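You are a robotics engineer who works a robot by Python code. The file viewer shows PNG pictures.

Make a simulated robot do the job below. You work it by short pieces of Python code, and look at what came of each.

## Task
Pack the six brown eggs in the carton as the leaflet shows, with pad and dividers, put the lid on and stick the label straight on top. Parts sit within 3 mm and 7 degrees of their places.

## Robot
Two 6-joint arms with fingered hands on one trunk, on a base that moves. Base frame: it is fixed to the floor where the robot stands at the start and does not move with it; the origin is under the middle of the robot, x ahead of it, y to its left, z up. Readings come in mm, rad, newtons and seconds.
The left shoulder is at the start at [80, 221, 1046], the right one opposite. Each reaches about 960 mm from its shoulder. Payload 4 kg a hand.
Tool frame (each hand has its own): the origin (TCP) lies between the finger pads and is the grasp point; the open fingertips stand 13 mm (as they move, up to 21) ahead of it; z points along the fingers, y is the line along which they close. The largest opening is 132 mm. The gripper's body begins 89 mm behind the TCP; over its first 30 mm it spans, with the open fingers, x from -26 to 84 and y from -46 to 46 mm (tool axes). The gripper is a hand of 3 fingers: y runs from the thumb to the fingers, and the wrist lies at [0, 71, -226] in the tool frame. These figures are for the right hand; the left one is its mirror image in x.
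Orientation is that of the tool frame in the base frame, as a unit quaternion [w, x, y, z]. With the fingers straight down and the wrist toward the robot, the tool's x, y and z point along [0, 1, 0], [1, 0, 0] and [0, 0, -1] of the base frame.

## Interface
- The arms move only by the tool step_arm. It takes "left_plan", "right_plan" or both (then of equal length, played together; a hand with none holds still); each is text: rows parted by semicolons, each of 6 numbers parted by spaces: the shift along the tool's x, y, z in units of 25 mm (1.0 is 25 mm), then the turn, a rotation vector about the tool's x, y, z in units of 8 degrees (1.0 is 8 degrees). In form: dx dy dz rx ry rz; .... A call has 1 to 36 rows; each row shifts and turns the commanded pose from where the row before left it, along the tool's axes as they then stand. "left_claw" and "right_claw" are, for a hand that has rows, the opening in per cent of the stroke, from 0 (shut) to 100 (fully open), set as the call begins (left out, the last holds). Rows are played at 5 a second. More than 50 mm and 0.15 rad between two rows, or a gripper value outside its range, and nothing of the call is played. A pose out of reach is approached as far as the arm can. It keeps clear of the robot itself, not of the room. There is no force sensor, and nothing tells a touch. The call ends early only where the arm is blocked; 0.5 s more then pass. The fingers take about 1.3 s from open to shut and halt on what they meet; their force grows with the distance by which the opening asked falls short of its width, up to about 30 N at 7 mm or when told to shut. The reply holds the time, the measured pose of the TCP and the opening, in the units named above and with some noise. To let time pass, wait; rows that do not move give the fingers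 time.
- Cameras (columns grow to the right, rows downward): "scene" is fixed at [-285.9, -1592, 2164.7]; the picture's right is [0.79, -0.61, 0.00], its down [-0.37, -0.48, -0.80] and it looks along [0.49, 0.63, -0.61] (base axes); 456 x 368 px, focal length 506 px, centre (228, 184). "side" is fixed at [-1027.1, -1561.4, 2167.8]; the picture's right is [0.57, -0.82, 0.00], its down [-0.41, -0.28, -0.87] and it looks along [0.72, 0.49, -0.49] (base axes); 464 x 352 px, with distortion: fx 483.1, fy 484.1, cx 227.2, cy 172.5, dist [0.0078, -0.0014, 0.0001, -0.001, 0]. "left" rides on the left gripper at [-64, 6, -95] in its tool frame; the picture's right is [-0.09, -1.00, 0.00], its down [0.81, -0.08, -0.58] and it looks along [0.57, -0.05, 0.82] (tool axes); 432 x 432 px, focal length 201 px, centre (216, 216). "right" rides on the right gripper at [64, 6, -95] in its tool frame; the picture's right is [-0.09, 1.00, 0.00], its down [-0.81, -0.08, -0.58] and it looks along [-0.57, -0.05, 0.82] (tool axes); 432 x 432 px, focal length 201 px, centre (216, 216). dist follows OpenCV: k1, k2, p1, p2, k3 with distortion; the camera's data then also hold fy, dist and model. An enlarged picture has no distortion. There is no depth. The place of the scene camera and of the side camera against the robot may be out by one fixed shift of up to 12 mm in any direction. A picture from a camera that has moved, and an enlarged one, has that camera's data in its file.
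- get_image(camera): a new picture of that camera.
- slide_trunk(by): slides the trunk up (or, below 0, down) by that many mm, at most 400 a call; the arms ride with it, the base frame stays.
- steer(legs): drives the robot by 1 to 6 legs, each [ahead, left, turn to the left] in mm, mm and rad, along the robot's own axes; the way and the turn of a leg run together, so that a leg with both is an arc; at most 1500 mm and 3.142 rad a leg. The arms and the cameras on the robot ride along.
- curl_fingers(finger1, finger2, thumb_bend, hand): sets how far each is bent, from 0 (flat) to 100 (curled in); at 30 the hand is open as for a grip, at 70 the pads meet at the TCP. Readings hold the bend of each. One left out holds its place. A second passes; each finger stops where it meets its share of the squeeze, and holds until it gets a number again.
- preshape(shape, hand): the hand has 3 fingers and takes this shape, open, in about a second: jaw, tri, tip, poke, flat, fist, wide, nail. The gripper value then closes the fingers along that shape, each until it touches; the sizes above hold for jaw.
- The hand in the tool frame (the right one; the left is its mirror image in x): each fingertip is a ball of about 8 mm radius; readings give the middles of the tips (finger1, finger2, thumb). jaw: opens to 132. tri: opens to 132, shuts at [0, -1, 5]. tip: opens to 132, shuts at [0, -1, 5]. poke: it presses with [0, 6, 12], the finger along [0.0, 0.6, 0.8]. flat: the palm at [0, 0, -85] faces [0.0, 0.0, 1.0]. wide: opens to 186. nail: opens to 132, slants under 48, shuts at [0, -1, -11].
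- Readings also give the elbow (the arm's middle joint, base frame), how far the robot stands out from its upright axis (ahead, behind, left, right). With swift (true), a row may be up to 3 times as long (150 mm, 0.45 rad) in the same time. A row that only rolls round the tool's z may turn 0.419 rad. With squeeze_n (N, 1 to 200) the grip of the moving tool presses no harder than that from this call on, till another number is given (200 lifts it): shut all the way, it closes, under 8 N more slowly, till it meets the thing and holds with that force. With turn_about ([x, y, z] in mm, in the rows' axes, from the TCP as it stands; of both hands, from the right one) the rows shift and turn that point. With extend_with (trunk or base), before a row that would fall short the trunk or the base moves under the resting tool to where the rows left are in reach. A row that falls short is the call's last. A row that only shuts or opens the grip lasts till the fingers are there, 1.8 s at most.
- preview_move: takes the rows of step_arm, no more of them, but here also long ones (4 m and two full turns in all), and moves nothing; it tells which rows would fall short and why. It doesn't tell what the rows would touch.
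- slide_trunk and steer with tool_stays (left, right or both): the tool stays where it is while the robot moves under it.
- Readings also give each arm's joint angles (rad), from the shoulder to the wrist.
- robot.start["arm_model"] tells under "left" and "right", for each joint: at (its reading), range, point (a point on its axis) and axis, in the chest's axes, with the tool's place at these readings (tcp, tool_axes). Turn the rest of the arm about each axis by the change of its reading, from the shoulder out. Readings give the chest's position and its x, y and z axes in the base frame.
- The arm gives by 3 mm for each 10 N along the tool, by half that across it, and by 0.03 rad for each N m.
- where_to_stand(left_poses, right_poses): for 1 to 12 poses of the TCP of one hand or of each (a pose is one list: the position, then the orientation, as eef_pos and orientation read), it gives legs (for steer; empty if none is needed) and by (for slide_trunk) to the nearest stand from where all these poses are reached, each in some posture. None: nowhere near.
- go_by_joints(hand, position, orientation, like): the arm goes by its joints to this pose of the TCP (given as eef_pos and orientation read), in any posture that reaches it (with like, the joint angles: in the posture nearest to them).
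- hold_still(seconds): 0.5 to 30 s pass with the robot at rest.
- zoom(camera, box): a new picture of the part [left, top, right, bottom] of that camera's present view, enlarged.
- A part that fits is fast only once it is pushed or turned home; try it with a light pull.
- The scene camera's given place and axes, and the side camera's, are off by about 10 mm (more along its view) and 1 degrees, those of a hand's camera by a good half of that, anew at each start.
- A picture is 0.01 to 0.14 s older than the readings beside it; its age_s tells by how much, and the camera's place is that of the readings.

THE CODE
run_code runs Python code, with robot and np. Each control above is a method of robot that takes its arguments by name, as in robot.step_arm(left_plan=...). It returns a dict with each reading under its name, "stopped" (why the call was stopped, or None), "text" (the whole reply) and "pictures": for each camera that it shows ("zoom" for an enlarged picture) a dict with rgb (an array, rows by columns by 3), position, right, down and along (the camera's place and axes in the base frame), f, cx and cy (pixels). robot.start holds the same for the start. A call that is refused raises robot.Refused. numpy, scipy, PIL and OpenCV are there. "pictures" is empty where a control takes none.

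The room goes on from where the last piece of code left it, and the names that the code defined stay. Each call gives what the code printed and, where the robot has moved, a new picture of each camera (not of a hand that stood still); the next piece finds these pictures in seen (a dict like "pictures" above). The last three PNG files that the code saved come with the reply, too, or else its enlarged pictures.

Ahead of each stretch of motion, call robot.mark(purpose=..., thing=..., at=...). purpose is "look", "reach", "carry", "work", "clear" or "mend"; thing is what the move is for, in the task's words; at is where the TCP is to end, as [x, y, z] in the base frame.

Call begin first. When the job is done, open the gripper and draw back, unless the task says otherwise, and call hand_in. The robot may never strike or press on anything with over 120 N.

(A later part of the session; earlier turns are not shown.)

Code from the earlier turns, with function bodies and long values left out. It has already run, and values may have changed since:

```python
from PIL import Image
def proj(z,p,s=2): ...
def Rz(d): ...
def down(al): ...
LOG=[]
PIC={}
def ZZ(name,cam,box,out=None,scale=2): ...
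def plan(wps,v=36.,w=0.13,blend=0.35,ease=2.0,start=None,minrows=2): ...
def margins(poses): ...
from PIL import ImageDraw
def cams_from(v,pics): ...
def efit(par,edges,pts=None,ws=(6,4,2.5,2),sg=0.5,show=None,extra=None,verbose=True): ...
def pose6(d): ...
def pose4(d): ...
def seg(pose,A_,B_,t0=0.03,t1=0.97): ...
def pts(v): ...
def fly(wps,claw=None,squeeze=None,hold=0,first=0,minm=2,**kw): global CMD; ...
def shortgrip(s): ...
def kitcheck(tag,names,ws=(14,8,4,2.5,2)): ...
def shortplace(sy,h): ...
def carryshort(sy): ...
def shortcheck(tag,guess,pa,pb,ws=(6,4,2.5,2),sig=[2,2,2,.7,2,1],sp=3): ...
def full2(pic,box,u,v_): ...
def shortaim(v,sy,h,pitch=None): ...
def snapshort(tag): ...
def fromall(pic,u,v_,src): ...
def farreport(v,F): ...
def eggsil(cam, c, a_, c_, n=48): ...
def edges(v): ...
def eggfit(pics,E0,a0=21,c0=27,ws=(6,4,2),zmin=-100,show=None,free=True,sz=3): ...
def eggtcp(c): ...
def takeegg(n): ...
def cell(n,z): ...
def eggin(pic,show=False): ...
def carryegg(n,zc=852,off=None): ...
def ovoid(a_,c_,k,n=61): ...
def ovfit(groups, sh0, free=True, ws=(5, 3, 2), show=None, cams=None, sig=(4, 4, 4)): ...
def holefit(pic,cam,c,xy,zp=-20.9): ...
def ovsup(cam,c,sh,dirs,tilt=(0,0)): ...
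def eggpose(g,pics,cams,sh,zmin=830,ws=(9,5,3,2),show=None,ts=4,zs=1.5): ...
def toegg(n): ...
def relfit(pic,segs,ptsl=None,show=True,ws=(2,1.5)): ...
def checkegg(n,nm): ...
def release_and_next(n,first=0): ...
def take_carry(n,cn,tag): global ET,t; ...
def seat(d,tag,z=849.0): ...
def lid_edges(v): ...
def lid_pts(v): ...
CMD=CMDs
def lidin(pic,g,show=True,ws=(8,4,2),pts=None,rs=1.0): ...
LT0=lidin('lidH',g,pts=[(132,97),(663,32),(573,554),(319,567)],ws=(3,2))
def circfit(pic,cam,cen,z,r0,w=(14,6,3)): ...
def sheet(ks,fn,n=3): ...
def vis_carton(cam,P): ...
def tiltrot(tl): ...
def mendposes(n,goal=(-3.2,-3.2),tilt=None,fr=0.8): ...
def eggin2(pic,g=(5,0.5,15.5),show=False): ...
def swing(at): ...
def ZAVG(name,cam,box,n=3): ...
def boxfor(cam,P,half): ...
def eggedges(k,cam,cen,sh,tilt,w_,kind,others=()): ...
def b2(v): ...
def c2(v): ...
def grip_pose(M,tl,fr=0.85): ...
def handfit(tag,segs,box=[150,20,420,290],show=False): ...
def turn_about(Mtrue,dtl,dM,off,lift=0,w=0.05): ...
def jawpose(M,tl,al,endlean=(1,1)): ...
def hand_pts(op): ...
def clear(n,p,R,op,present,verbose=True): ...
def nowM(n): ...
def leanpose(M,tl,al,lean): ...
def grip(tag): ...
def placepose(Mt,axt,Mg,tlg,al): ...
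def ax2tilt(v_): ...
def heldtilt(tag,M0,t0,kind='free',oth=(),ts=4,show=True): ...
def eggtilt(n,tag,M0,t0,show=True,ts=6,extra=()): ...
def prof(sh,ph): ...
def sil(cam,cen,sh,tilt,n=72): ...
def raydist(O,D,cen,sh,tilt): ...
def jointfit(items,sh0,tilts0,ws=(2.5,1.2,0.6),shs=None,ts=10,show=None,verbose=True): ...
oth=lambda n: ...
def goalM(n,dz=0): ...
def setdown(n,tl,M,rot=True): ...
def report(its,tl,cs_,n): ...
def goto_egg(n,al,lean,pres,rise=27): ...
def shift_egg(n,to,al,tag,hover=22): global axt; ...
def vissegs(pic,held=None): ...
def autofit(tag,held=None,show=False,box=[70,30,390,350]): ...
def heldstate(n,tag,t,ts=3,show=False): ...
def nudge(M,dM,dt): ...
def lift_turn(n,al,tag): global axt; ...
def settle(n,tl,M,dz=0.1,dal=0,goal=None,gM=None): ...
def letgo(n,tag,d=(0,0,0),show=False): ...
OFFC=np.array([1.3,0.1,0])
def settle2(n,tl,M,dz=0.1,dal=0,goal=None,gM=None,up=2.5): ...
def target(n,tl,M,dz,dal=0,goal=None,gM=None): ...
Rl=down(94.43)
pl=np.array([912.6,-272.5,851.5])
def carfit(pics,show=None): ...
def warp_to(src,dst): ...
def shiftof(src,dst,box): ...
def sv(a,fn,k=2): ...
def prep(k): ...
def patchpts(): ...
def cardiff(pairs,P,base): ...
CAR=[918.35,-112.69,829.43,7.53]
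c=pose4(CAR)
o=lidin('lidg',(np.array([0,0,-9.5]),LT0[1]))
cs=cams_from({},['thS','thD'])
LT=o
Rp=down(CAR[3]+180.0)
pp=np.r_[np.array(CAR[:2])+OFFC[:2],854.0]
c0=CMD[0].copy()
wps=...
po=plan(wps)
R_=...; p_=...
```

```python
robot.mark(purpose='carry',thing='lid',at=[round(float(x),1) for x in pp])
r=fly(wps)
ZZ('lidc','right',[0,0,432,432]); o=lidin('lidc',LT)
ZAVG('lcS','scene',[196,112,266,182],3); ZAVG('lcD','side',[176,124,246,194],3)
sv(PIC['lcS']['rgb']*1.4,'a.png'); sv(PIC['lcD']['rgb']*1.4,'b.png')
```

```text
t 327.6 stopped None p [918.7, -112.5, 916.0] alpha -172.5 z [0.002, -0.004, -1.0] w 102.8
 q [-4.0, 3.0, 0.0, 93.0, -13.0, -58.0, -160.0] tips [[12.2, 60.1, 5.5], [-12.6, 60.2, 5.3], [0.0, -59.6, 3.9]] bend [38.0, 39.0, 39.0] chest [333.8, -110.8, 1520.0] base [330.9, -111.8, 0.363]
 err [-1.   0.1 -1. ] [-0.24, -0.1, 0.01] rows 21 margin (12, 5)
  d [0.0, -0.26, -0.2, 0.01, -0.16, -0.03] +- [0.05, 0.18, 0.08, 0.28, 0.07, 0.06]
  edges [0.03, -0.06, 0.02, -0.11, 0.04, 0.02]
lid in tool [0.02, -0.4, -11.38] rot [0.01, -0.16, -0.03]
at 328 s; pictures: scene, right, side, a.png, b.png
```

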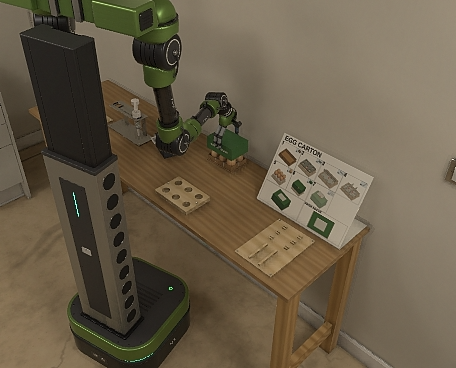

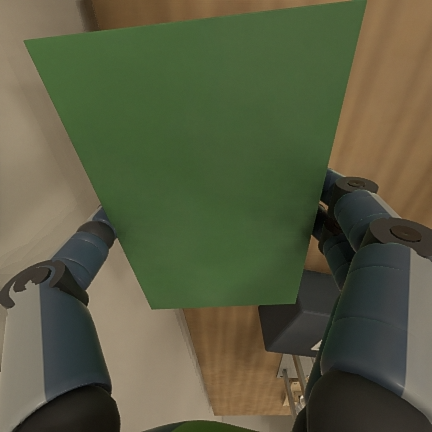

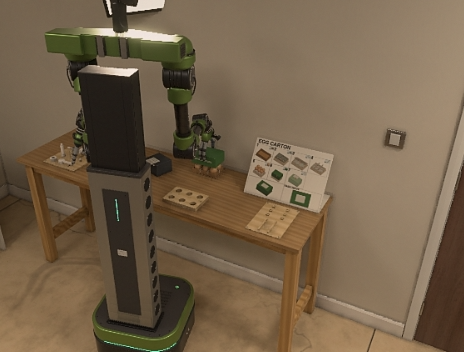

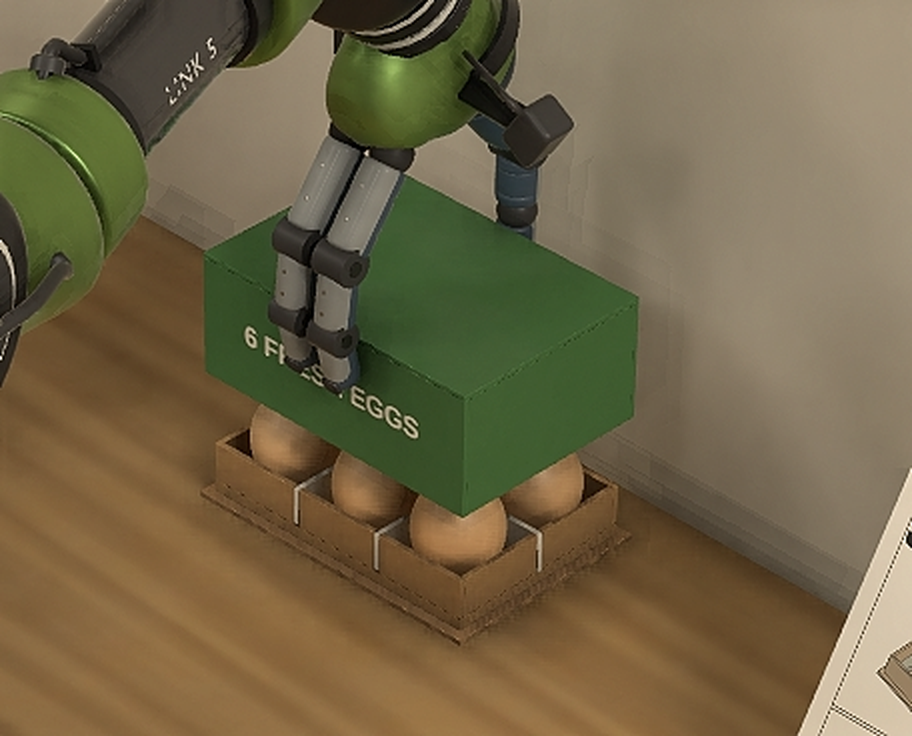

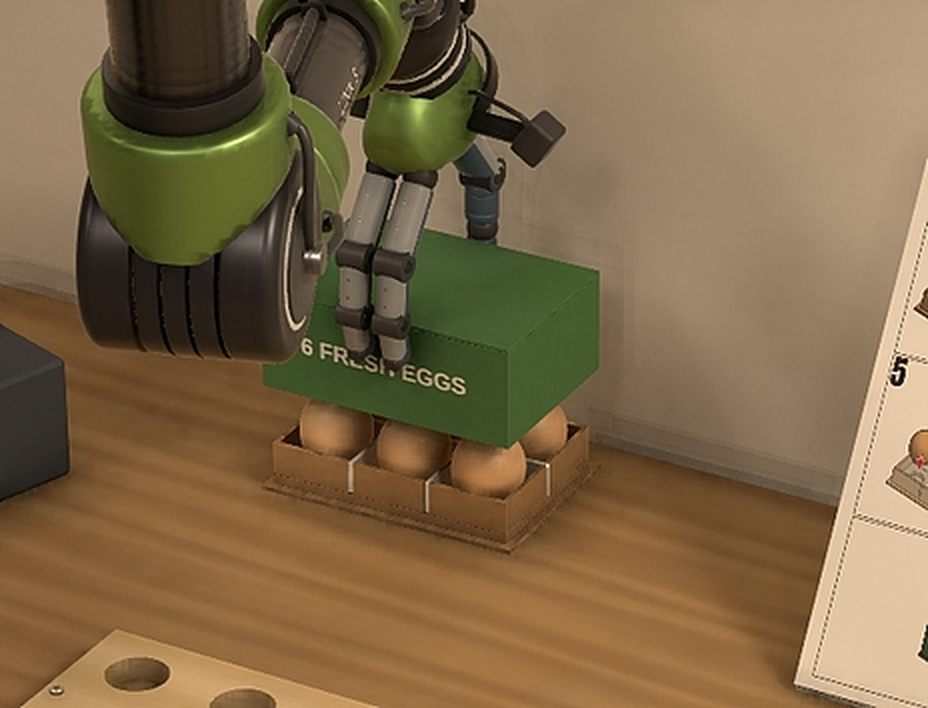

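```python
lx,ly,lh=53.77,78.03,61.32
def lidfit(pics,z0,show=True,zs=0.5,ws=(4,2.5,2),tilt=0.15,extra_skip=()):
    def L(v): d=v['L']; return (c[0]*[1,1,0]+c[1]@np.r_[d[:2],0]+[0,0,d[2]],Rz(CAR[3]+d[3])@tiltrot(v['t']))
    def edges(v):
        Lp=L(v); E=[]
        for k in pics:
            S=PIC[k]['cam']=='scene'
            E+=[(k,)+seg(Lp,(-lx,-ly,0),(-lx,ly,0),0.03,0.97),(k,)+seg(Lp,(-lx,-ly,0),(lx,-ly,0),0.03,0.97)]
            E+=[(k,)+seg(Lp,(lx,-ly,0),(lx,-ly,lh),0.05,0.95),(k,)+seg(Lp,(-lx,-ly,0),(-lx,-ly,lh),0.05,0.95),(k,)+seg(Lp,(-lx,ly,0),(-lx,ly,lh),0.05,0.95 if S else 0.25)]
            E+=[(k,)+seg(Lp,(lx,-ly,lh),(lx,ly,lh),0.03,0.35),(k,)+seg(Lp,(lx,-ly,lh),(lx,ly,lh),0.68,0.9)]
            if S: E+=[(k,)+seg(Lp,(-lx,ly,lh),(lx,ly,lh),0.03,0.3)]
        return [e for j,e in enumerate(E) if j not in extra_skip]
    return efit({'L':(np.array([0,0,z0,0.]),[2,2,zs,0.5]),'t':(np.zeros(2),tilt)},edges,None,ws=ws,show=pics if show else None)
v=lidfit(['lcS','lcD'],916.3-49.95)
v=lidfit(['lcS','lcD'],916.3-49.95,zs=3,tilt=1,show=False)
```

```text
L [1.0, -0.1, 865.85, -0.31] +- [0.4, 0.33, 0.32, 0.09]
  t [0.03, -0.03] +- [0.12, 0.1]
  edges [-0.03, 0.12, -0.14, 0.09, 0.16, 0.03, -0.01, -0.04, 0.04, -0.04, -0.12, -0.07, 0.16, 0.09, -0.14]
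  L [1.18, 0.07, 865.69, -0.31] +- [0.43, 0.36, 0.34, 0.1]
  t [0.06, -0.04] +- [0.18, 0.13]
  edges [-0.06, 0.11, -0.15, 0.03, 0.12, 0.04, -0.0, -0.04, 0.07, -0.03, -0.08, -0.05, 0.19, 0.14, -0.08]
at 328 s; pictures: a.png, b.png
```

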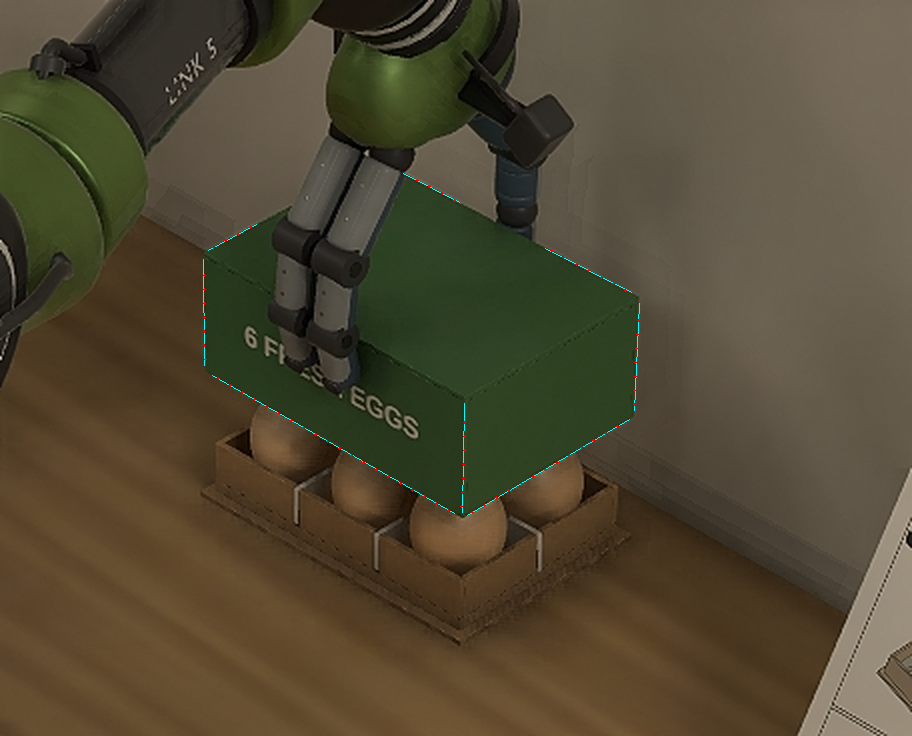

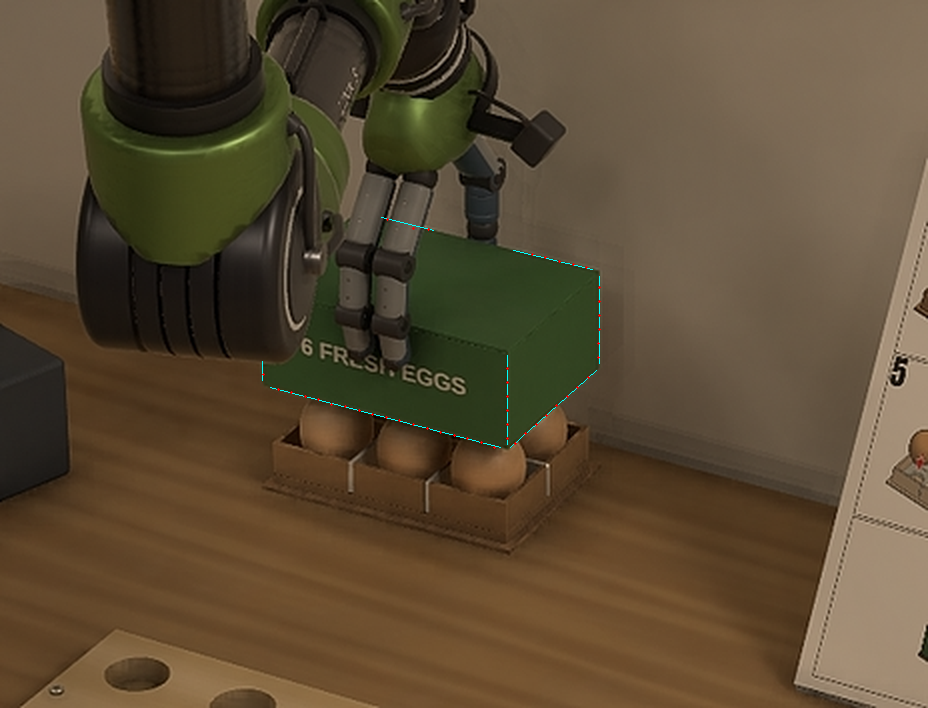

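```python
ZAVG('ccS','scene',[208,144,248,176],5); ZAVG('ccD','side',[192,153,232,183],5)
def carfit2(pics,show=True):
    def edges(v):
        cc=(c[0]+c[1]@np.r_[v['d'][:2],0],Rz(CAR[3]+v['d'][2])); E=[]; hx,hy=v['h']
        for k in pics:
            E+=[(k,)+seg(cc,(-hx,hy,-2),(-hx,hy,-19),0,1),(k,)+seg(cc,(-hx,-hy,-2),(-hx,-hy,-19),0,1),(k,)+seg(cc,(hx,-hy,-2),(hx,-hy,-15),0,1)]
            E+=[(k,)+seg(cc,(-hx,hy,0),(hx,hy,0),0.02,0.15),(k,)+seg(cc,(hx,-hy,0),(hx,hy,0),0.01,0.1)]
            for yy in (24.2,-24.2):
                E+=[(k,)+seg(cc,(-hx,yy+s*v['w'],-3),(-hx,yy+s*v['w'],-16),0,1) for s in (-1,1)]
            E+=[(k,)+seg(cc,(s*v['w'],-hy,-3),(s*v['w'],-hy,-16),0,1) for s in (-1,1)]
        return E
    return efit({'d':(np.zeros(3),[2,2,0.2]),'h':(np.array([50.18,74.5]),.2),'w':(1.2,.2)},edges,None,ws=(3,2.5,2),show=pics if show else None)
v=carfit2(['ccS','ccD'])
```

```text
d [-0.22, -0.41, -0.03] +- [0.15, 0.12, 0.09]
  h [50.02, 74.17] +- [0.08, 0.09]
  w 1.23 +- 0.07
  edges [None, 0.46, 0.1, -0.33, -0.22, 0.45, 0.17, -0.42, -0.42, -0.74, -0.57, None, 0.9, 0.7, 0.38, -0.5, 1.02, 0.16, -0.48, -0.28, 0.02, -0.61]
at 328 s; pictures: a.png, b.png
```

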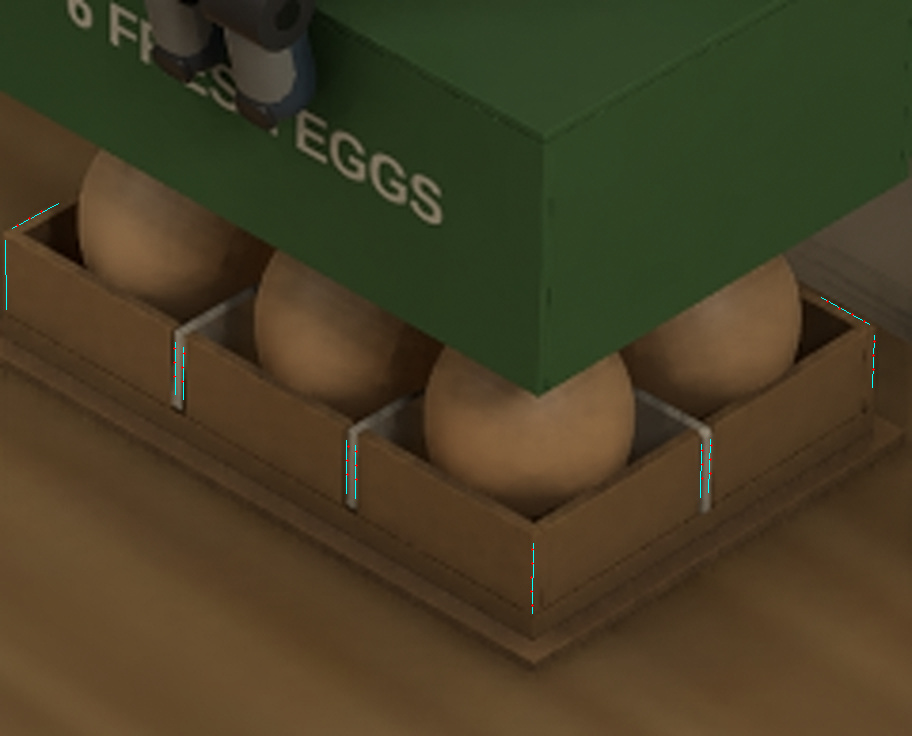

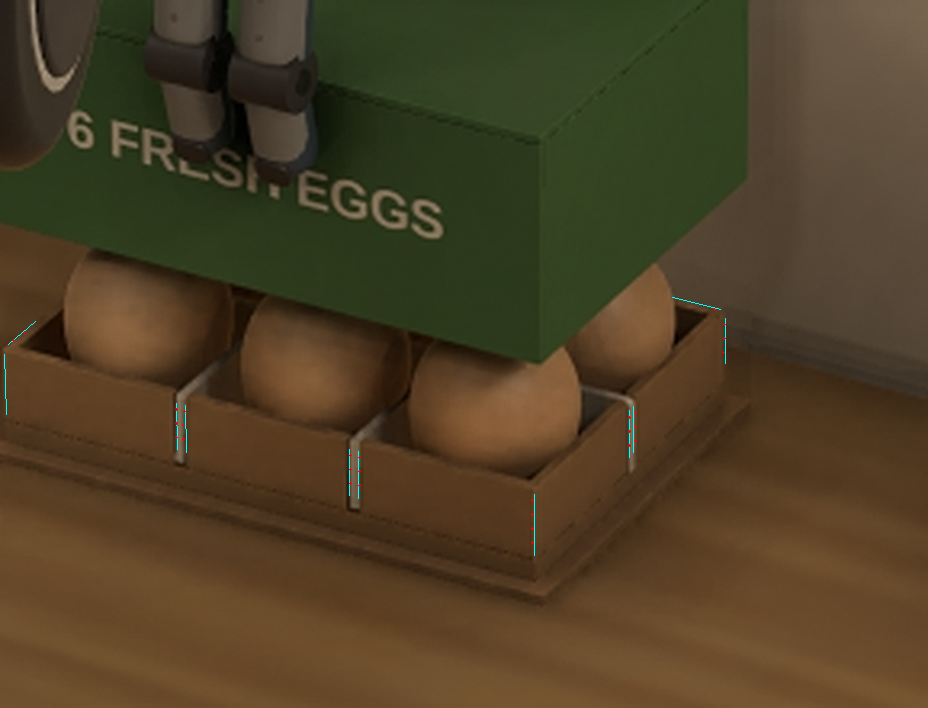

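```python
CO=np.array([-0.15,-0.25])
Rp2=Rz(0.28)@CMD[1]; pe=CMD[0]+c[1]@np.array([-1.15,-0.15,0])+[0,0,-33]
r=fly([(pe+[0,0,26],Rp2,7),(pe,Rp2,9)],ease=1.5)
ZAVG('ldS','scene',[200,126,256,176],4); ZAVG('ldD','side',[182,136,238,186],4)
v=lidfit(['ldS','ldD'],832.9)
```

```text
t 329.2 stopped None p [917.7, -112.3, 884.2] alpha -172.5 z [0.002, -0.004, -1.0] w 102.8
 q [-4.0, 3.0, 0.0, 87.0, -14.0, -52.0, -158.0] tips [[12.2, 60.1, 5.5], [-12.6, 60.2, 5.3], [0.0, -59.6, 3.9]] bend [38.0, 39.0, 39.0] chest [333.7, -110.9, 1520.0] base [330.9, -111.8, 0.363]
 err [-0.8  0.6  0.2] [-0.24, -0.1, -0.27] rows 6 margin (12, 5)
  L [-1.58, -1.36, 834.11, -0.39] +- [0.31, 0.26, 0.25, 0.07]
  t [0.03, -0.01] +- [0.1, 0.08]
  edges [-0.01, -0.0, -0.49, -0.07, 0.29, -0.05, -0.0, -0.04, 0.1, 0.06, -0.08, 0.23, 0.29, 0.06, 0.01]
at 329 s; pictures: scene, right, side, a.png, b.png
```

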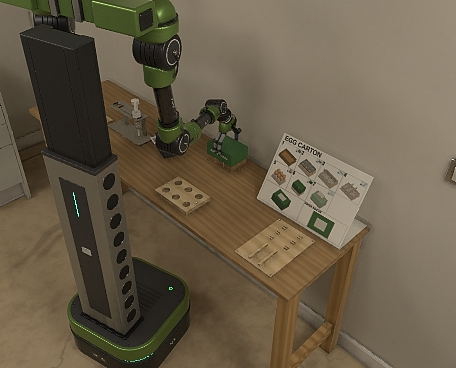

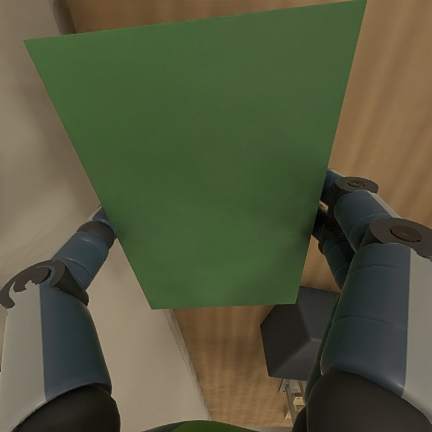

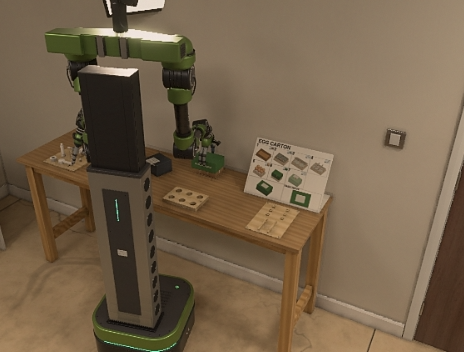

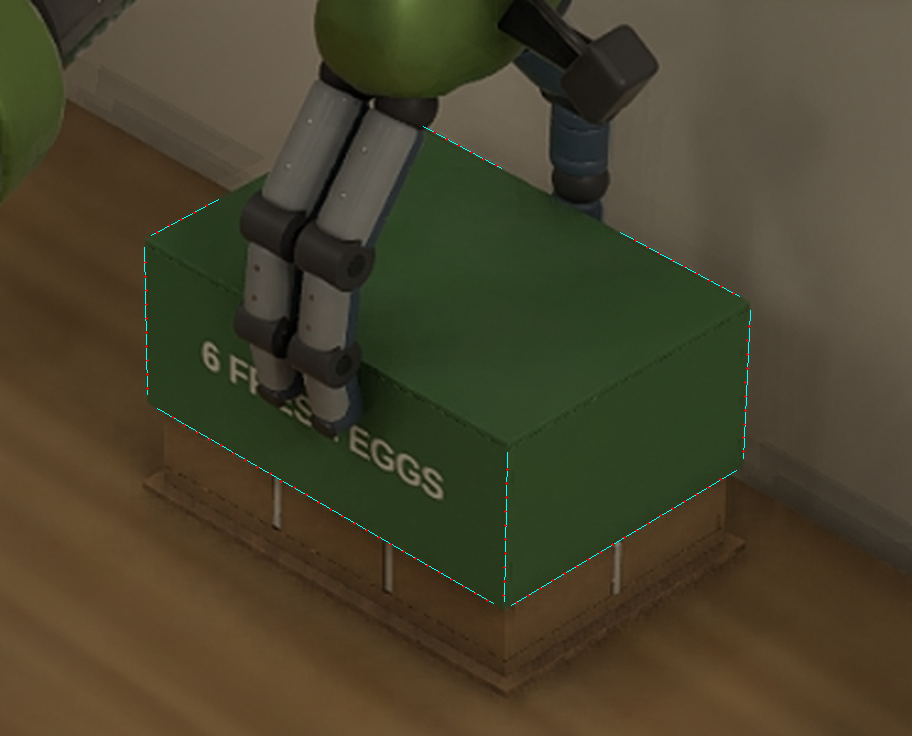

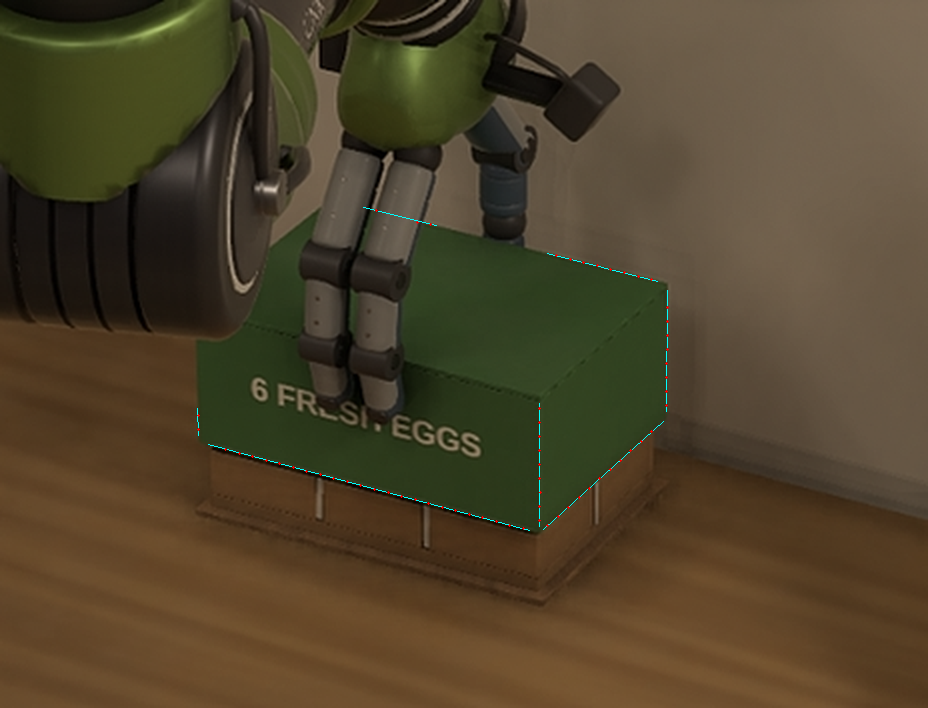

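```python
v=lidfit(['ldS','ldD'],834.2,zs=0.1,show=False)
v=lidfit(['ldS','ldD'],834.2,zs=5,show=False)
ZAVG('leS','scene',[196,112,266,182],3); ZAVG('leD','side',[176,124,246,194],3)
v=lidfit(['leS','leD'],834.2,zs=5,show=False)
v=lidfit(['lcS','lcD'],866.1,zs=5,show=False)
ZZ('lidd','right',[0,0,432,432]); o2=lidin('lidd',o)
sv(np.hstack([PIC['lidc']['rgb'],PIC['lidd']['rgb']])*1.4,'a.png')
print(LOG[-1]['right_eef_pos'],LOG[-2]['right_eef_pos'],PIC['lidc']['position'],PIC['lidd']['position'])
```

```text
L [-1.69, -1.44, 834.2, -0.39] +- [0.15, 0.14, 0.09, 0.07]
  t [0.04, -0.01] +- [0.1, 0.08]
  edges [0.01, -0.0, -0.48, -0.04, 0.32, -0.04, 0.0, -0.03, 0.06, 0.06, -0.11, 0.21, 0.27, 0.03, -0.03]
  L [-1.73, -1.47, 834.24, -0.39] +- [0.32, 0.26, 0.26, 0.07]
  t [0.04, -0.01] +- [0.1, 0.08]
  edges [0.01, 0.0, -0.47, -0.03, 0.33, -0.04, 0.0, -0.02, 0.05, 0.05, -0.12, 0.2, 0.27, 0.02, -0.04]
  L [-0.8, -0.78, 833.48, -0.34] +- [0.44, 0.36, 0.37, 0.1]
  t [-0.03, 0.03] +- [0.12, 0.1]
  edges [-0.06, 0.15, -0.12, -0.08, 0.26, -0.08, 0.01, -0.09, 0.29, -0.08, -0.05, 0.01, 0.22, 0.19, 0.2]
  L [1.2, 0.06, 865.68, -0.31] +- [0.42, 0.35, 0.34, 0.09]
  t [0.03, -0.03] +- [0.12, 0.1]
  edges [-0.05, 0.12, -0.15, 0.06, 0.12, 0.02, -0.01, -0.07, 0.08, -0.02, -0.08, -0.04, 0.19, 0.13, -0.09]
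  d [-0.0, -0.05, 0.02, -0.01, 0.04, 0.02] +- [0.05, 0.18, 0.08, 0.28, 0.08, 0.06]
  edges [0.04, -0.01, 0.01, -0.14, -0.01, 0.06]
lid in tool [0.02, -0.45, -11.36] rot [-0.01, 0.04, 0.02]
[917.7, -112.3, 884.2] [918.7, -112.5, 916.0] [ 923.6 -177.1 1011.2] [ 922.  -176.9  979.3]
at 329 s; pictures: a.png
```

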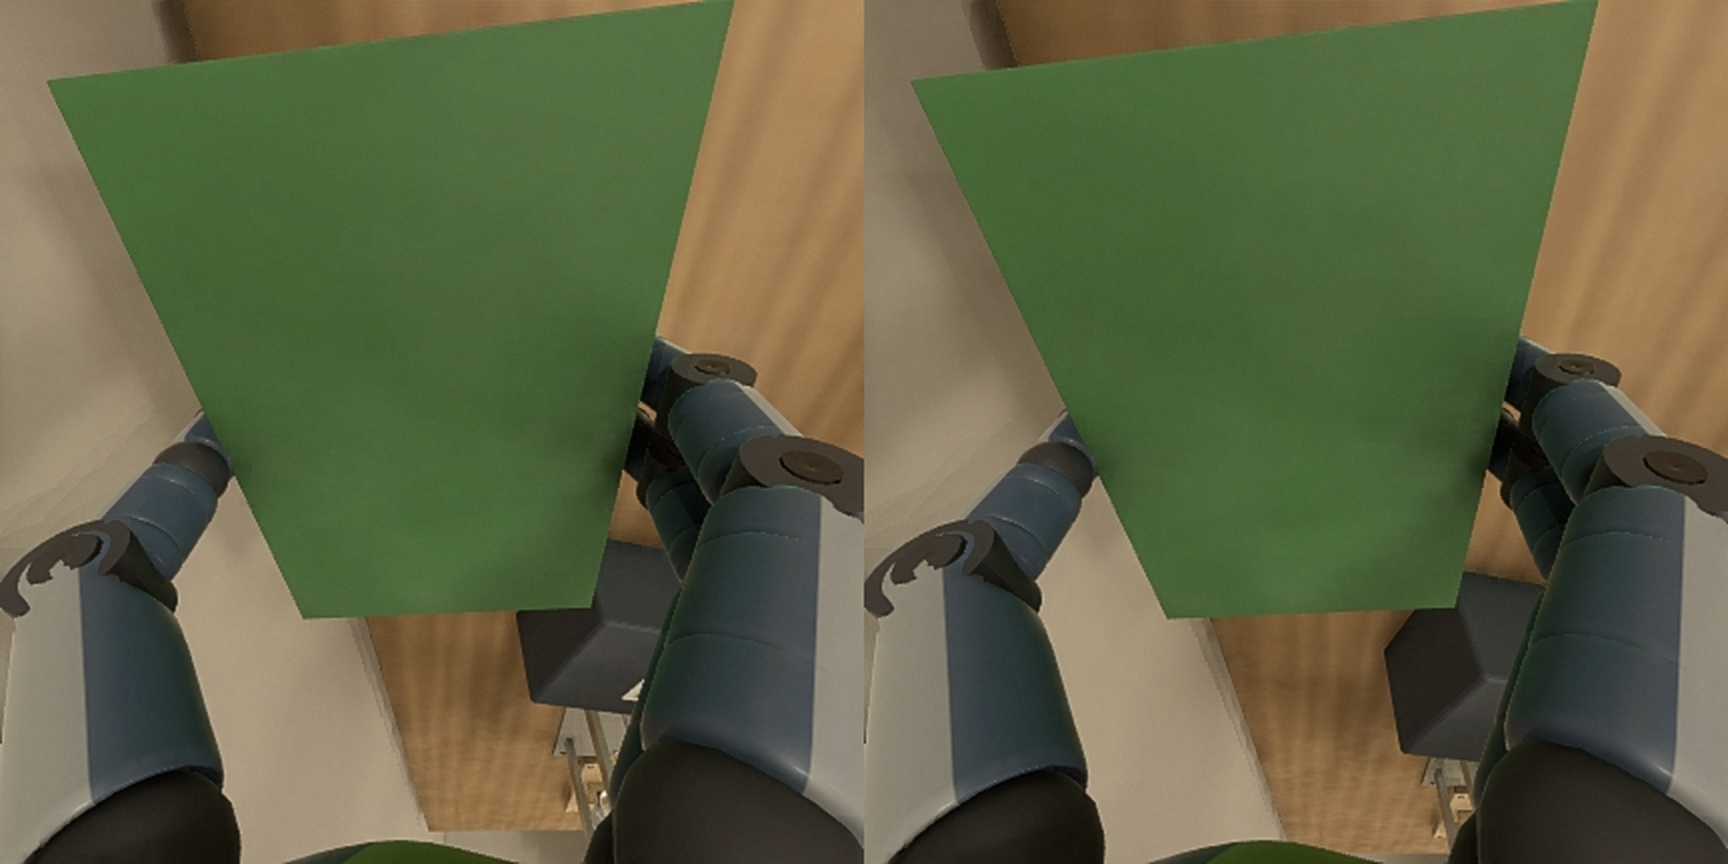

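```python
rng=np.random.default_rng(1)
def multi(tag,n=8):
    P=[]
    for i in range(n):
        for cam,cx_,cy_,asp in (('scene',228,153,368/456),('side',209,162,352/464)):
            w=rng.uniform(60,84); ox,oy=rng.uniform(-4,4,2); k='%s%s%d'%(tag,cam[:2],i)
            ZZ(k,cam,[cx_+ox-w/2,cy_+oy-w*asp/2,cx_+ox+w/2,cy_+oy+w*asp/2]); P.append(k)
    return P
MP=multi('lm')
import io,contextlib
def quiet(f,*a,**k):
    with contextlib.redirect_stdout(io.StringIO()): return f(*a,**k)
res=[]
for i in range(8):
    v=quiet(lidfit,MP[2*i:2*i+2],833.5,zs=5,show=False,tilt=0.1); res.append(v['L'])
res=np.array(res); print(res.round(2).tolist()); print(res.mean(0).round(2).tolist(),res.std(0).round(2).tolist())
sv(PIC[MP[0]]['rgb']*1.5,'a.png'); sv(PIC[MP[1]]['rgb']*1.5,'b.png')
```

```text
[[-0.54, -0.63, 833.42, -0.32], [-1.35, -1.13, 834.04, -0.33], [-0.44, -0.49, 833.31, -0.34], [-2.01, -1.65, 834.43, -0.4], [-0.58, -0.5, 833.29, -0.34], [-0.19, -0.33, 833.25, -0.35], [-1.37, -1.14, 833.87, -0.38], [-1.12, -1.16, 833.75, -0.37]]
[-0.95, -0.88, 833.67, -0.35] [0.57, 0.43, 0.4, 0.03]
at 329 s; pictures: a.png, b.png
```

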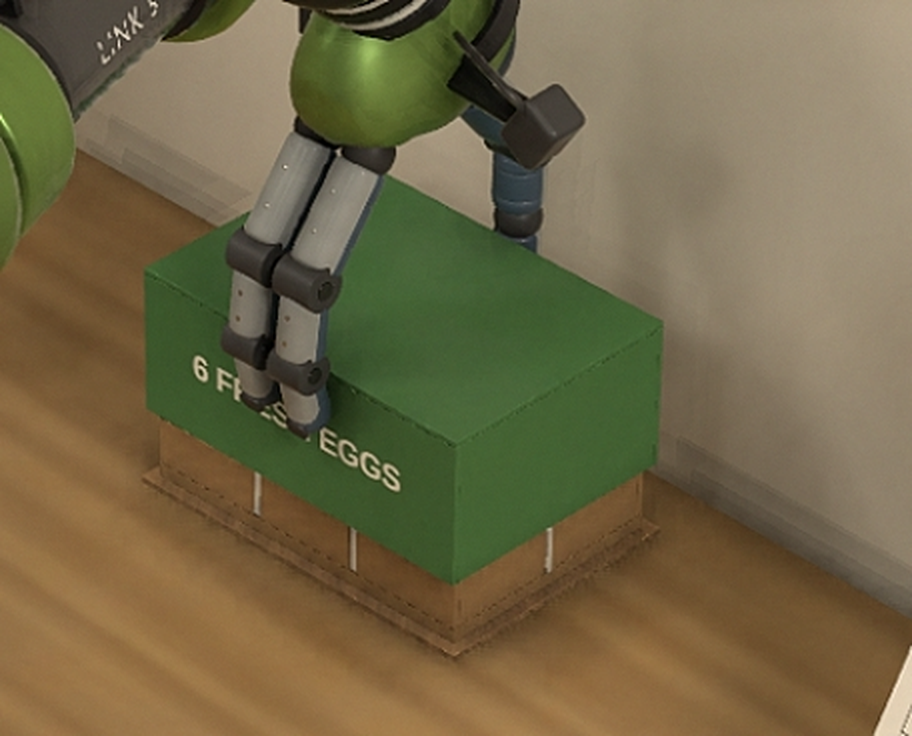

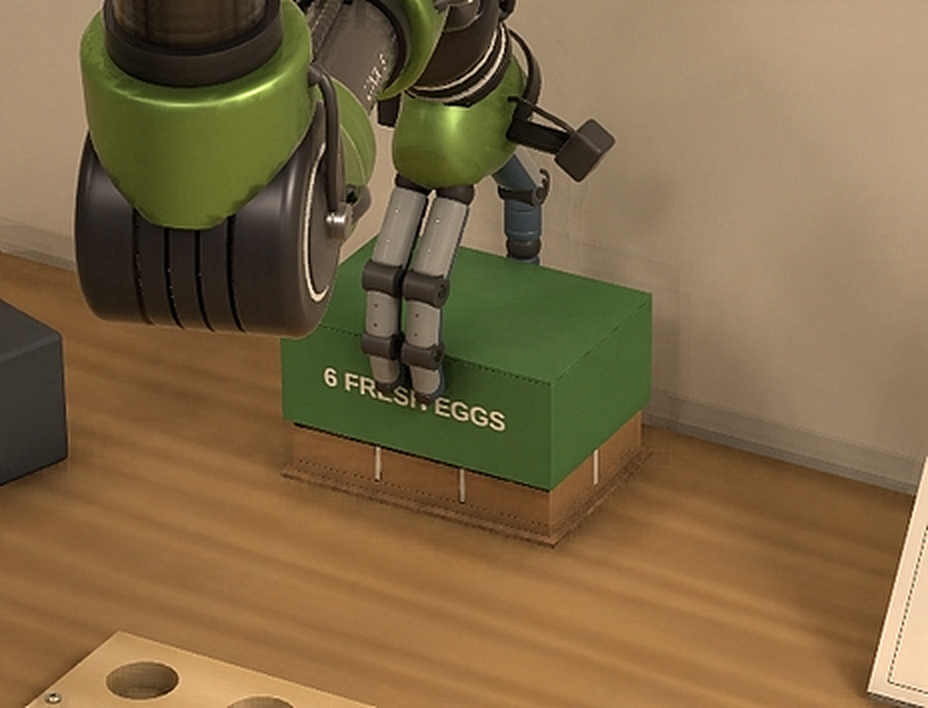

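```python
def carfit3(pics,show=False,div=True):
    def edges(v):
        cc=(c[0]+c[1]@np.r_[v['d'][:2],0],Rz(CAR[3]+v['d'][2])); E=[]; hx,hy=v['h']
        for k in pics:
            E+=[(k,)+seg(cc,(-hx,hy,-4),(-hx,hy,-20),0,1),(k,)+seg(cc,(-hx,-hy,-4),(-hx,-hy,-20),0,1),(k,)+seg(cc,(hx,-hy,-4),(hx,-hy,-18),0,1)]
            if div:
              for j,yy in enumerate((24.2,-24.2)):
                E+=[(k,)+seg(cc,(-hx,yy+v['e'][j]+s*v['w'],-3),(-hx,yy+v['e'][j]+s*v['w'],-16),0,1) for s in (-1,1)]
              E+=[(k,)+seg(cc,(s*v['w']+v['e'][2],-hy,-3),(s*v['w']+v['e'][2],-hy,-16),0,1) for s in (-1,1)]
        return E
    return efit({'d':(np.zeros(3),[3,3,0.05]),'h':(np.array([50.1,74.3]),.2),'w':(1.2,.2),'e':(np.zeros(3),.3)},edges,None,ws=(3,2.5,2),show=pics if show else None)
for div in (True,False):
    res=np.array([np.r_[(lambda v:(*v['d'],*v['h'],*v['e']))(quiet(carfit3,MP[2*i:2*i+2],div=div))] for i in range(8)])
    print(res.mean(0).round(2).tolist(),res.std(0).round(2).tolist())
v=carfit3(MP)
v=carfit3(MP,div=False)
v=lidfit(MP,833.5,zs=5,show=False,tilt=0.1)
```

```text
[-0.0, -0.14, 0.01, 50.13, 74.35, 0.03, -0.33, 0.18] [0.58, 0.46, 0.01, 0.04, 0.04, 0.08, 0.21, 0.06]
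[-0.09, -0.13, 0.0, 50.14, 74.33, 0.0, 0.0, 0.0] [0.57, 0.44, 0.01, 0.03, 0.04, 0.0, 0.0, 0.0]
  d [-0.09, -0.12, 0.01] +- [0.18, 0.14, 0.05]
  h [50.15, 74.37] +- [0.09, 0.07]
  w 1.3 +- 0.04
  e [-0.04, -0.61, 0.41] +- [0.09, 0.1, 0.13]
  edges [0.26, -0.32, -0.13, -0.33, 0.02, -0.12, 0.01, -0.01, -0.25, -0.5, -0.2, -0.08, -0.28, -0.21, -0.0, -0.05, 0.47, -0.4, 0.39, 0.1, -0.0, -0.17, -0.12, 0.43, 0.21, 0.02, 0.21, -0.18, -0.06, 0.09, 0.36, 0.05, 0.48, -0.11, -0.03, -0.5, -0.08, -0.24, -0.19, -0.46, 0.06, -0.37, -0.06, -0.34, -0.2, 0.12, 0.3, 0.19, 0.29, -0.1, 0.08, 0.08, 0.01, 1.43, 0.22, 0.27, 0.38, 0.4, 0.1, 0.19, -0.05, 0.4, 0.37, -0.05, -0.1, -0.27, -0.26, -0.19, -0.19, -0.05, -0.11, -0.74, 0.24, -0.06, -0.02, 0.21, 0.27, 0.05, 0.05, 0.25, 0.03, -0.12, 0.21, 0.47, 0.0, 0.23, 0.05, 0.22, 0.01, -0.4, 0.03, -0.31, -0.41, 0.08, -0.19, -0.41, -0.39, -0.12, -0.21, -0.16, 0.33, 0.21, 0.04, -0.45, 0.09, -0.22, -0.28, 1.0, -0.09, 0.64, 0.3, -0.01, -0.13, -0.32, -0.03, 0.34, 0.06, 0.1, 0.06, 0.12, 0.02, -0.12, 0.31, 0.07, 0.04, -0.47, 0.02, 0.04, -0.2, 0.2, -0.23, -0.22, -0.09, 0.01, -0.19, 0.09, -0.03, -0.15, 0.16, -0.01, -0.02, -0.09, 0.39, -0.34]
  d [-0.17, -0.15, 0.02] +- [0.29, 0.22, 0.05]
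  h [50.19, 74.34] +- [0.1, 0.08]
  w 1.2 +- 0.2
  e [0.0, 0.0, 0.0] +- [0.3, 0.3, 0.3]
  edges [0.21, -0.39, -0.17, -0.5, -0.22, -0.09, 0.34, 0.02, -0.03, -0.18, -0.1, 0.07, 0.13, -0.32, -0.22, 0.11, 0.27, 0.17, 0.17, 0.17, 0.35, -0.06, -0.14, -0.28, 0.21, -0.12, -0.04, -0.12, 0.18, 0.46, -0.01, -0.39, -0.44, -0.16, 0.29, 0.19, -0.13, 0.58, 0.25, 0.09, 0.01, 0.1, -0.03, -0.04, -0.23, 0.09, -0.07, -0.17]
  L [-1.03, -0.94, 833.72, -0.36] +- [0.13, 0.1, 0.1, 0.03]
  t [0.03, -0.01] +- [0.05, 0.04]
  edges [0.08, 0.11, 0.06, 0.28, 0.24, 0.13, 0.13, -0.03, 0.27, 0.0, -0.08, -0.09, 0.11, 0.12, 0.15, -0.12, 0.18, -0.22, 0.01, 0.14, -0.13, -0.09, -0.04, 0.41, -0.2, -0.22, 0.05, 0.25, 0.28, 0.39, 0.06, 0.23, 0.02, 0.14, 0.21, 0.15, 0.14, -0.01, 0.2, -0.14, -0.37, -0.18, 0.03, 0.06, 0.03, -0.38, 0.22, -0.54, -0.29, 0.14, -0.32, -0.22, -0.03, 0.36, -0.0, -0.02, 0.18, 0.39, 0.23, 0.24, -0.07, 0.12, -0.12, 0.0, 0.23, -0.08, -0.04, -0.01, -0.04, -0.03, -0.47, -0.15, 0.1, -0.09, -0.0, 0.25, 0.02, 0.06, 0.24, 0.32, 0.28, 0.27, -0.06, 0.43, -0.27, -0.41, -0.26, 0.24, 0.17, 0.2, -0.32, 0.27, -0.43, -0.19, 0.18, -0.26, -0.15, 0.01, -0.04, 0.08, -0.15, 0.07, 0.24, 0.04, 0.07, -0.24, 0.41, -0.01, 0.05, 0.25, -0.02, 0.02, 0.1, 0.08, 0.23, 0.01, 0.12, 0.32, 0.08, 0.05]
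at 329 s; pictures: none, as the robot has not moved
```

```python
def rel(tag,z0,n=5):
    MP=multi(tag,n); D=[]
    for i in range(n):
        a=quiet(lidfit,MP[2*i:2*i+2],z0,zs=5,show=False,tilt=0.3); b=quiet(carfit3,MP[2*i:2*i+2])
        D.append(np.r_[a['L'][:2]-b['d'][:2],a['L'][2]+0.72*b['d'][0],a['L'][3],a['t'],b['d'][:2]])
    D=np.array(D); print('lid-carton',D.mean(0).round(2).tolist(),'sd',D.std(0).round(2).tolist()); return D.mean(0)
pe=CMD[0]+c[1]@np.array([0.85,0.75,0])+[0,0,-2.0]
r=fly([(pe,Rz(0.35)@CMD[1],2)],ease=1.0)
d=rel('ln',831.7)
```

```text
t 330.0 stopped None p [918.6, -111.3, 881.6] alpha -171.9 z [-0.001, -0.007, -1.0] w 102.8
 q [-4.0, 3.0, 0.0, 87.0, -14.0, -52.0, -158.0] tips [[12.2, 60.1, 5.5], [-12.6, 60.2, 5.3], [0.0, -59.6, 3.9]] bend [38.0, 39.0, 39.0] chest [333.8, -110.8, 1520.0] base [330.9, -111.8, 0.363]
 err [-0.7  0.7 -0.4] [-0.41, 0.05, -0.05] rows 3 margin (13, 5)
lid-carton [0.7, 0.27, 831.62, 0.04, -0.02, -0.03, -0.06, -0.22] sd [0.23, 0.21, 0.18, 0.02, 0.06, 0.04, 0.32, 0.29]
at 330 s; pictures: scene, side, 1193_zoom.png, 1194_zoom.png, 1195_zoom.png
```

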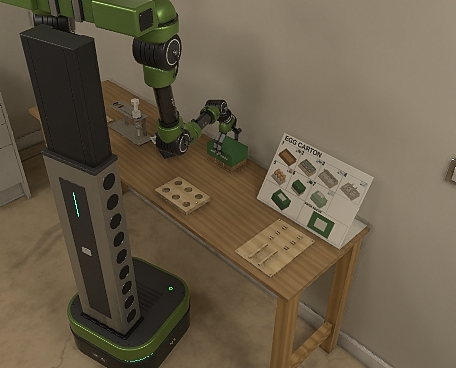

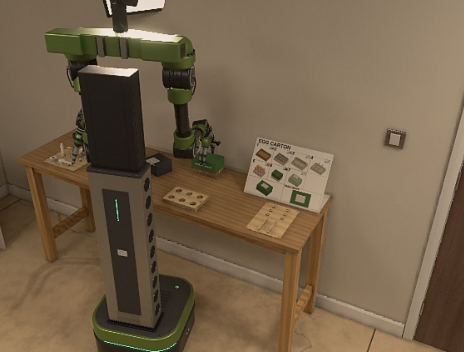

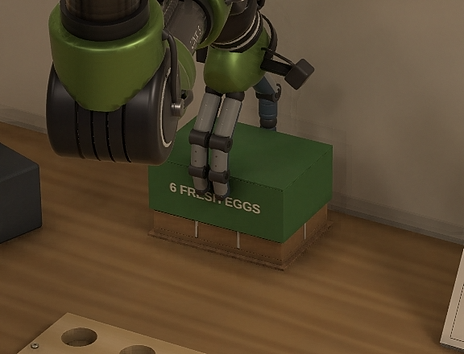

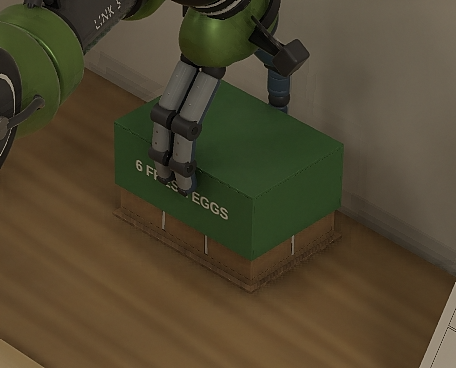

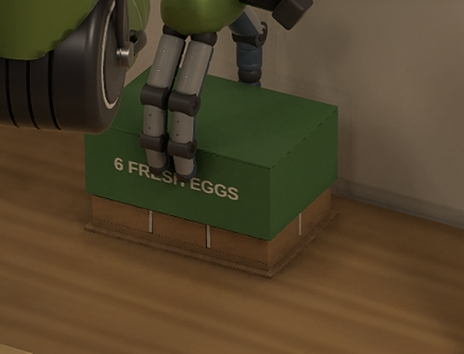

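```python
pe=CMD[0]+c[1]@np.array([-0.5,-0.15,0])
r=fly([(pe+[0,0,-1.0],CMD[1],1.5),(pe+[0,0,-6.5],CMD[1],3)],ease=1.0)
d=rel('lo',826,n=3)
ZZ('lide','right',[0,0,432,432]); o3=lidin('lide',o2)
```

```text
t 331.1 stopped None p [917.5, -112.5, 875.9] alpha -171.9 z [-0.001, -0.007, -1.0] w 102.8
 q [-4.0, 3.0, 0.0, 86.0, -14.0, -51.0, -158.0] tips [[12.2, 60.1, 5.5], [-12.6, 60.2, 5.3], [0.0, -59.6, 3.9]] bend [38.0, 39.0, 39.0] chest [333.8, -110.8, 1520.0] base [330.9, -111.8, 0.363]
 err [-1.3 -0.3  0.4] [-0.41, 0.05, -0.05] rows 4 margin (13, 5)
lid-carton [1.03, 0.23, 824.7, 0.14, 0.04, -0.04, -0.92, -0.83] sd [0.36, 0.3, 0.26, 0.01, 0.02, 0.01, 0.26, 0.19]
  d [0.0, -0.0, 0.02, 0.01, 0.01, 0.01] +- [0.05, 0.18, 0.08, 0.28, 0.08, 0.06]
  edges [0.01, 0.11, 0.03, -0.14, -0.0, 0.07]
lid in tool [0.02, -0.45, -11.35] rot [0.01, 0.01, 0.01]
at 331 s; pictures: scene, right, side, 1202_zoom.png, 1203_zoom.png, 1204_zoom.png
```

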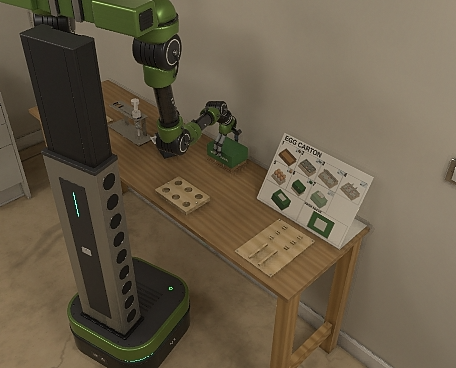

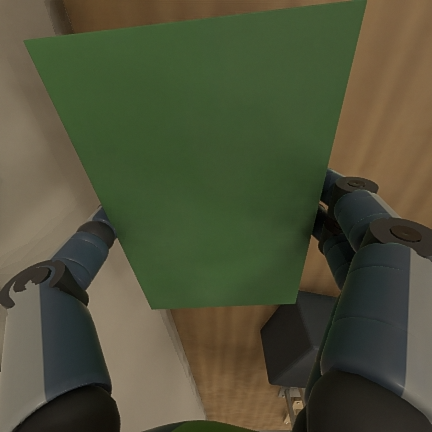

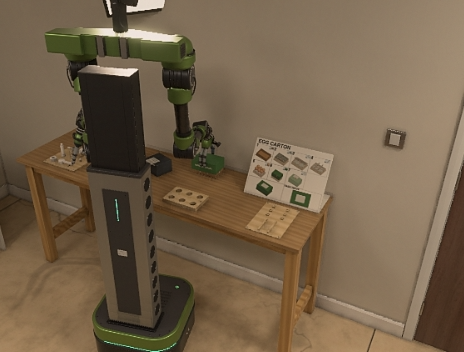

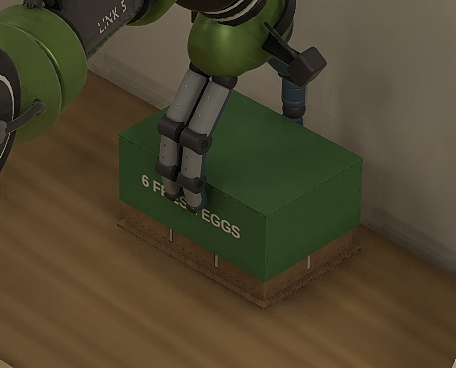

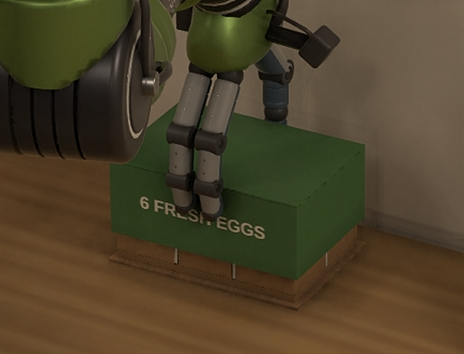

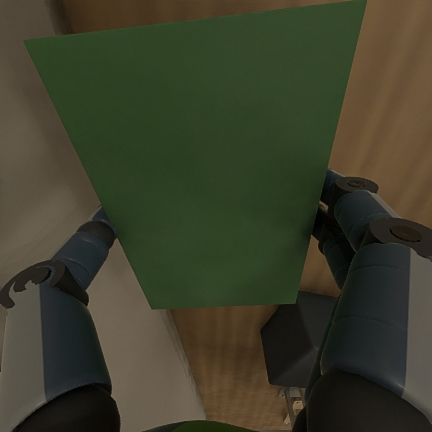

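```python
pe=CMD[0]+[0,0,-25.5]
robot.mark(purpose='work',thing='lid',at=[round(float(x),1) for x in pe])
r=fly([(pe+[0,0,7],CMD[1],6),(pe,CMD[1],3)],ease=1.2,hold=1)
ZZ('lidf','right',[0,0,432,432]); o4=lidin('lidf',o3)
MP=multi('lp',3)
v=lidfit(MP,803,zs=3,show=True,tilt=0.5)
```

```text
t 332.8 stopped None p [919.0, -111.3, 851.9] alpha -171.9 z [0.002, -0.007, -1.0] w 102.4
 q [-4.0, 4.0, 0.0, 81.0, -15.0, -47.0, -157.0] tips [[12.2, 60.1, 5.5], [-12.6, 60.2, 5.3], [0.0, -59.6, 3.9]] bend [38.0, 39.0, 39.0] chest [331.5, -111.3, 1520.1] base [330.8, -111.8, 0.363]
 err [0.2 0.9 1.9] [-0.4, -0.11, -0.05] rows 8 margin (14, 5)
  d [0.02, 0.3, -0.73, -0.02, 0.16, 0.04] +- [0.05, 0.18, 0.08, 0.28, 0.07, 0.06]
  edges [0.01, 0.09, 0.0, -0.16, -0.01, 0.12]
lid in tool [0.04, -0.15, -12.08] rot [-0.02, 0.16, 0.04]
  L [0.02, 0.1, 803.01, 0.18] +- [0.21, 0.18, 0.17, 0.05]
  t [-0.07, -0.02] +- [0.09, 0.07]
  edges [0.03, 0.96, 0.17, 0.15, 0.19, 0.24, -0.05, -0.09, 0.47, -0.1, -0.36, -0.29, 0.08, 0.32, 0.15, -0.08, 0.43, -0.28, -0.11, 0.07, 0.0, -0.18, -0.2, 0.06, 0.33, -0.42, -0.1, 0.05, 0.08, -0.09, -0.04, 0.25, -0.18, 0.0, 0.03, -0.02, -0.05, -0.17, 0.22, 0.34, -0.14, -0.28, 0.19, 0.27, 0.18]
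at 333 s; pictures: scene, right, side, a.png, b.png, c.png
```

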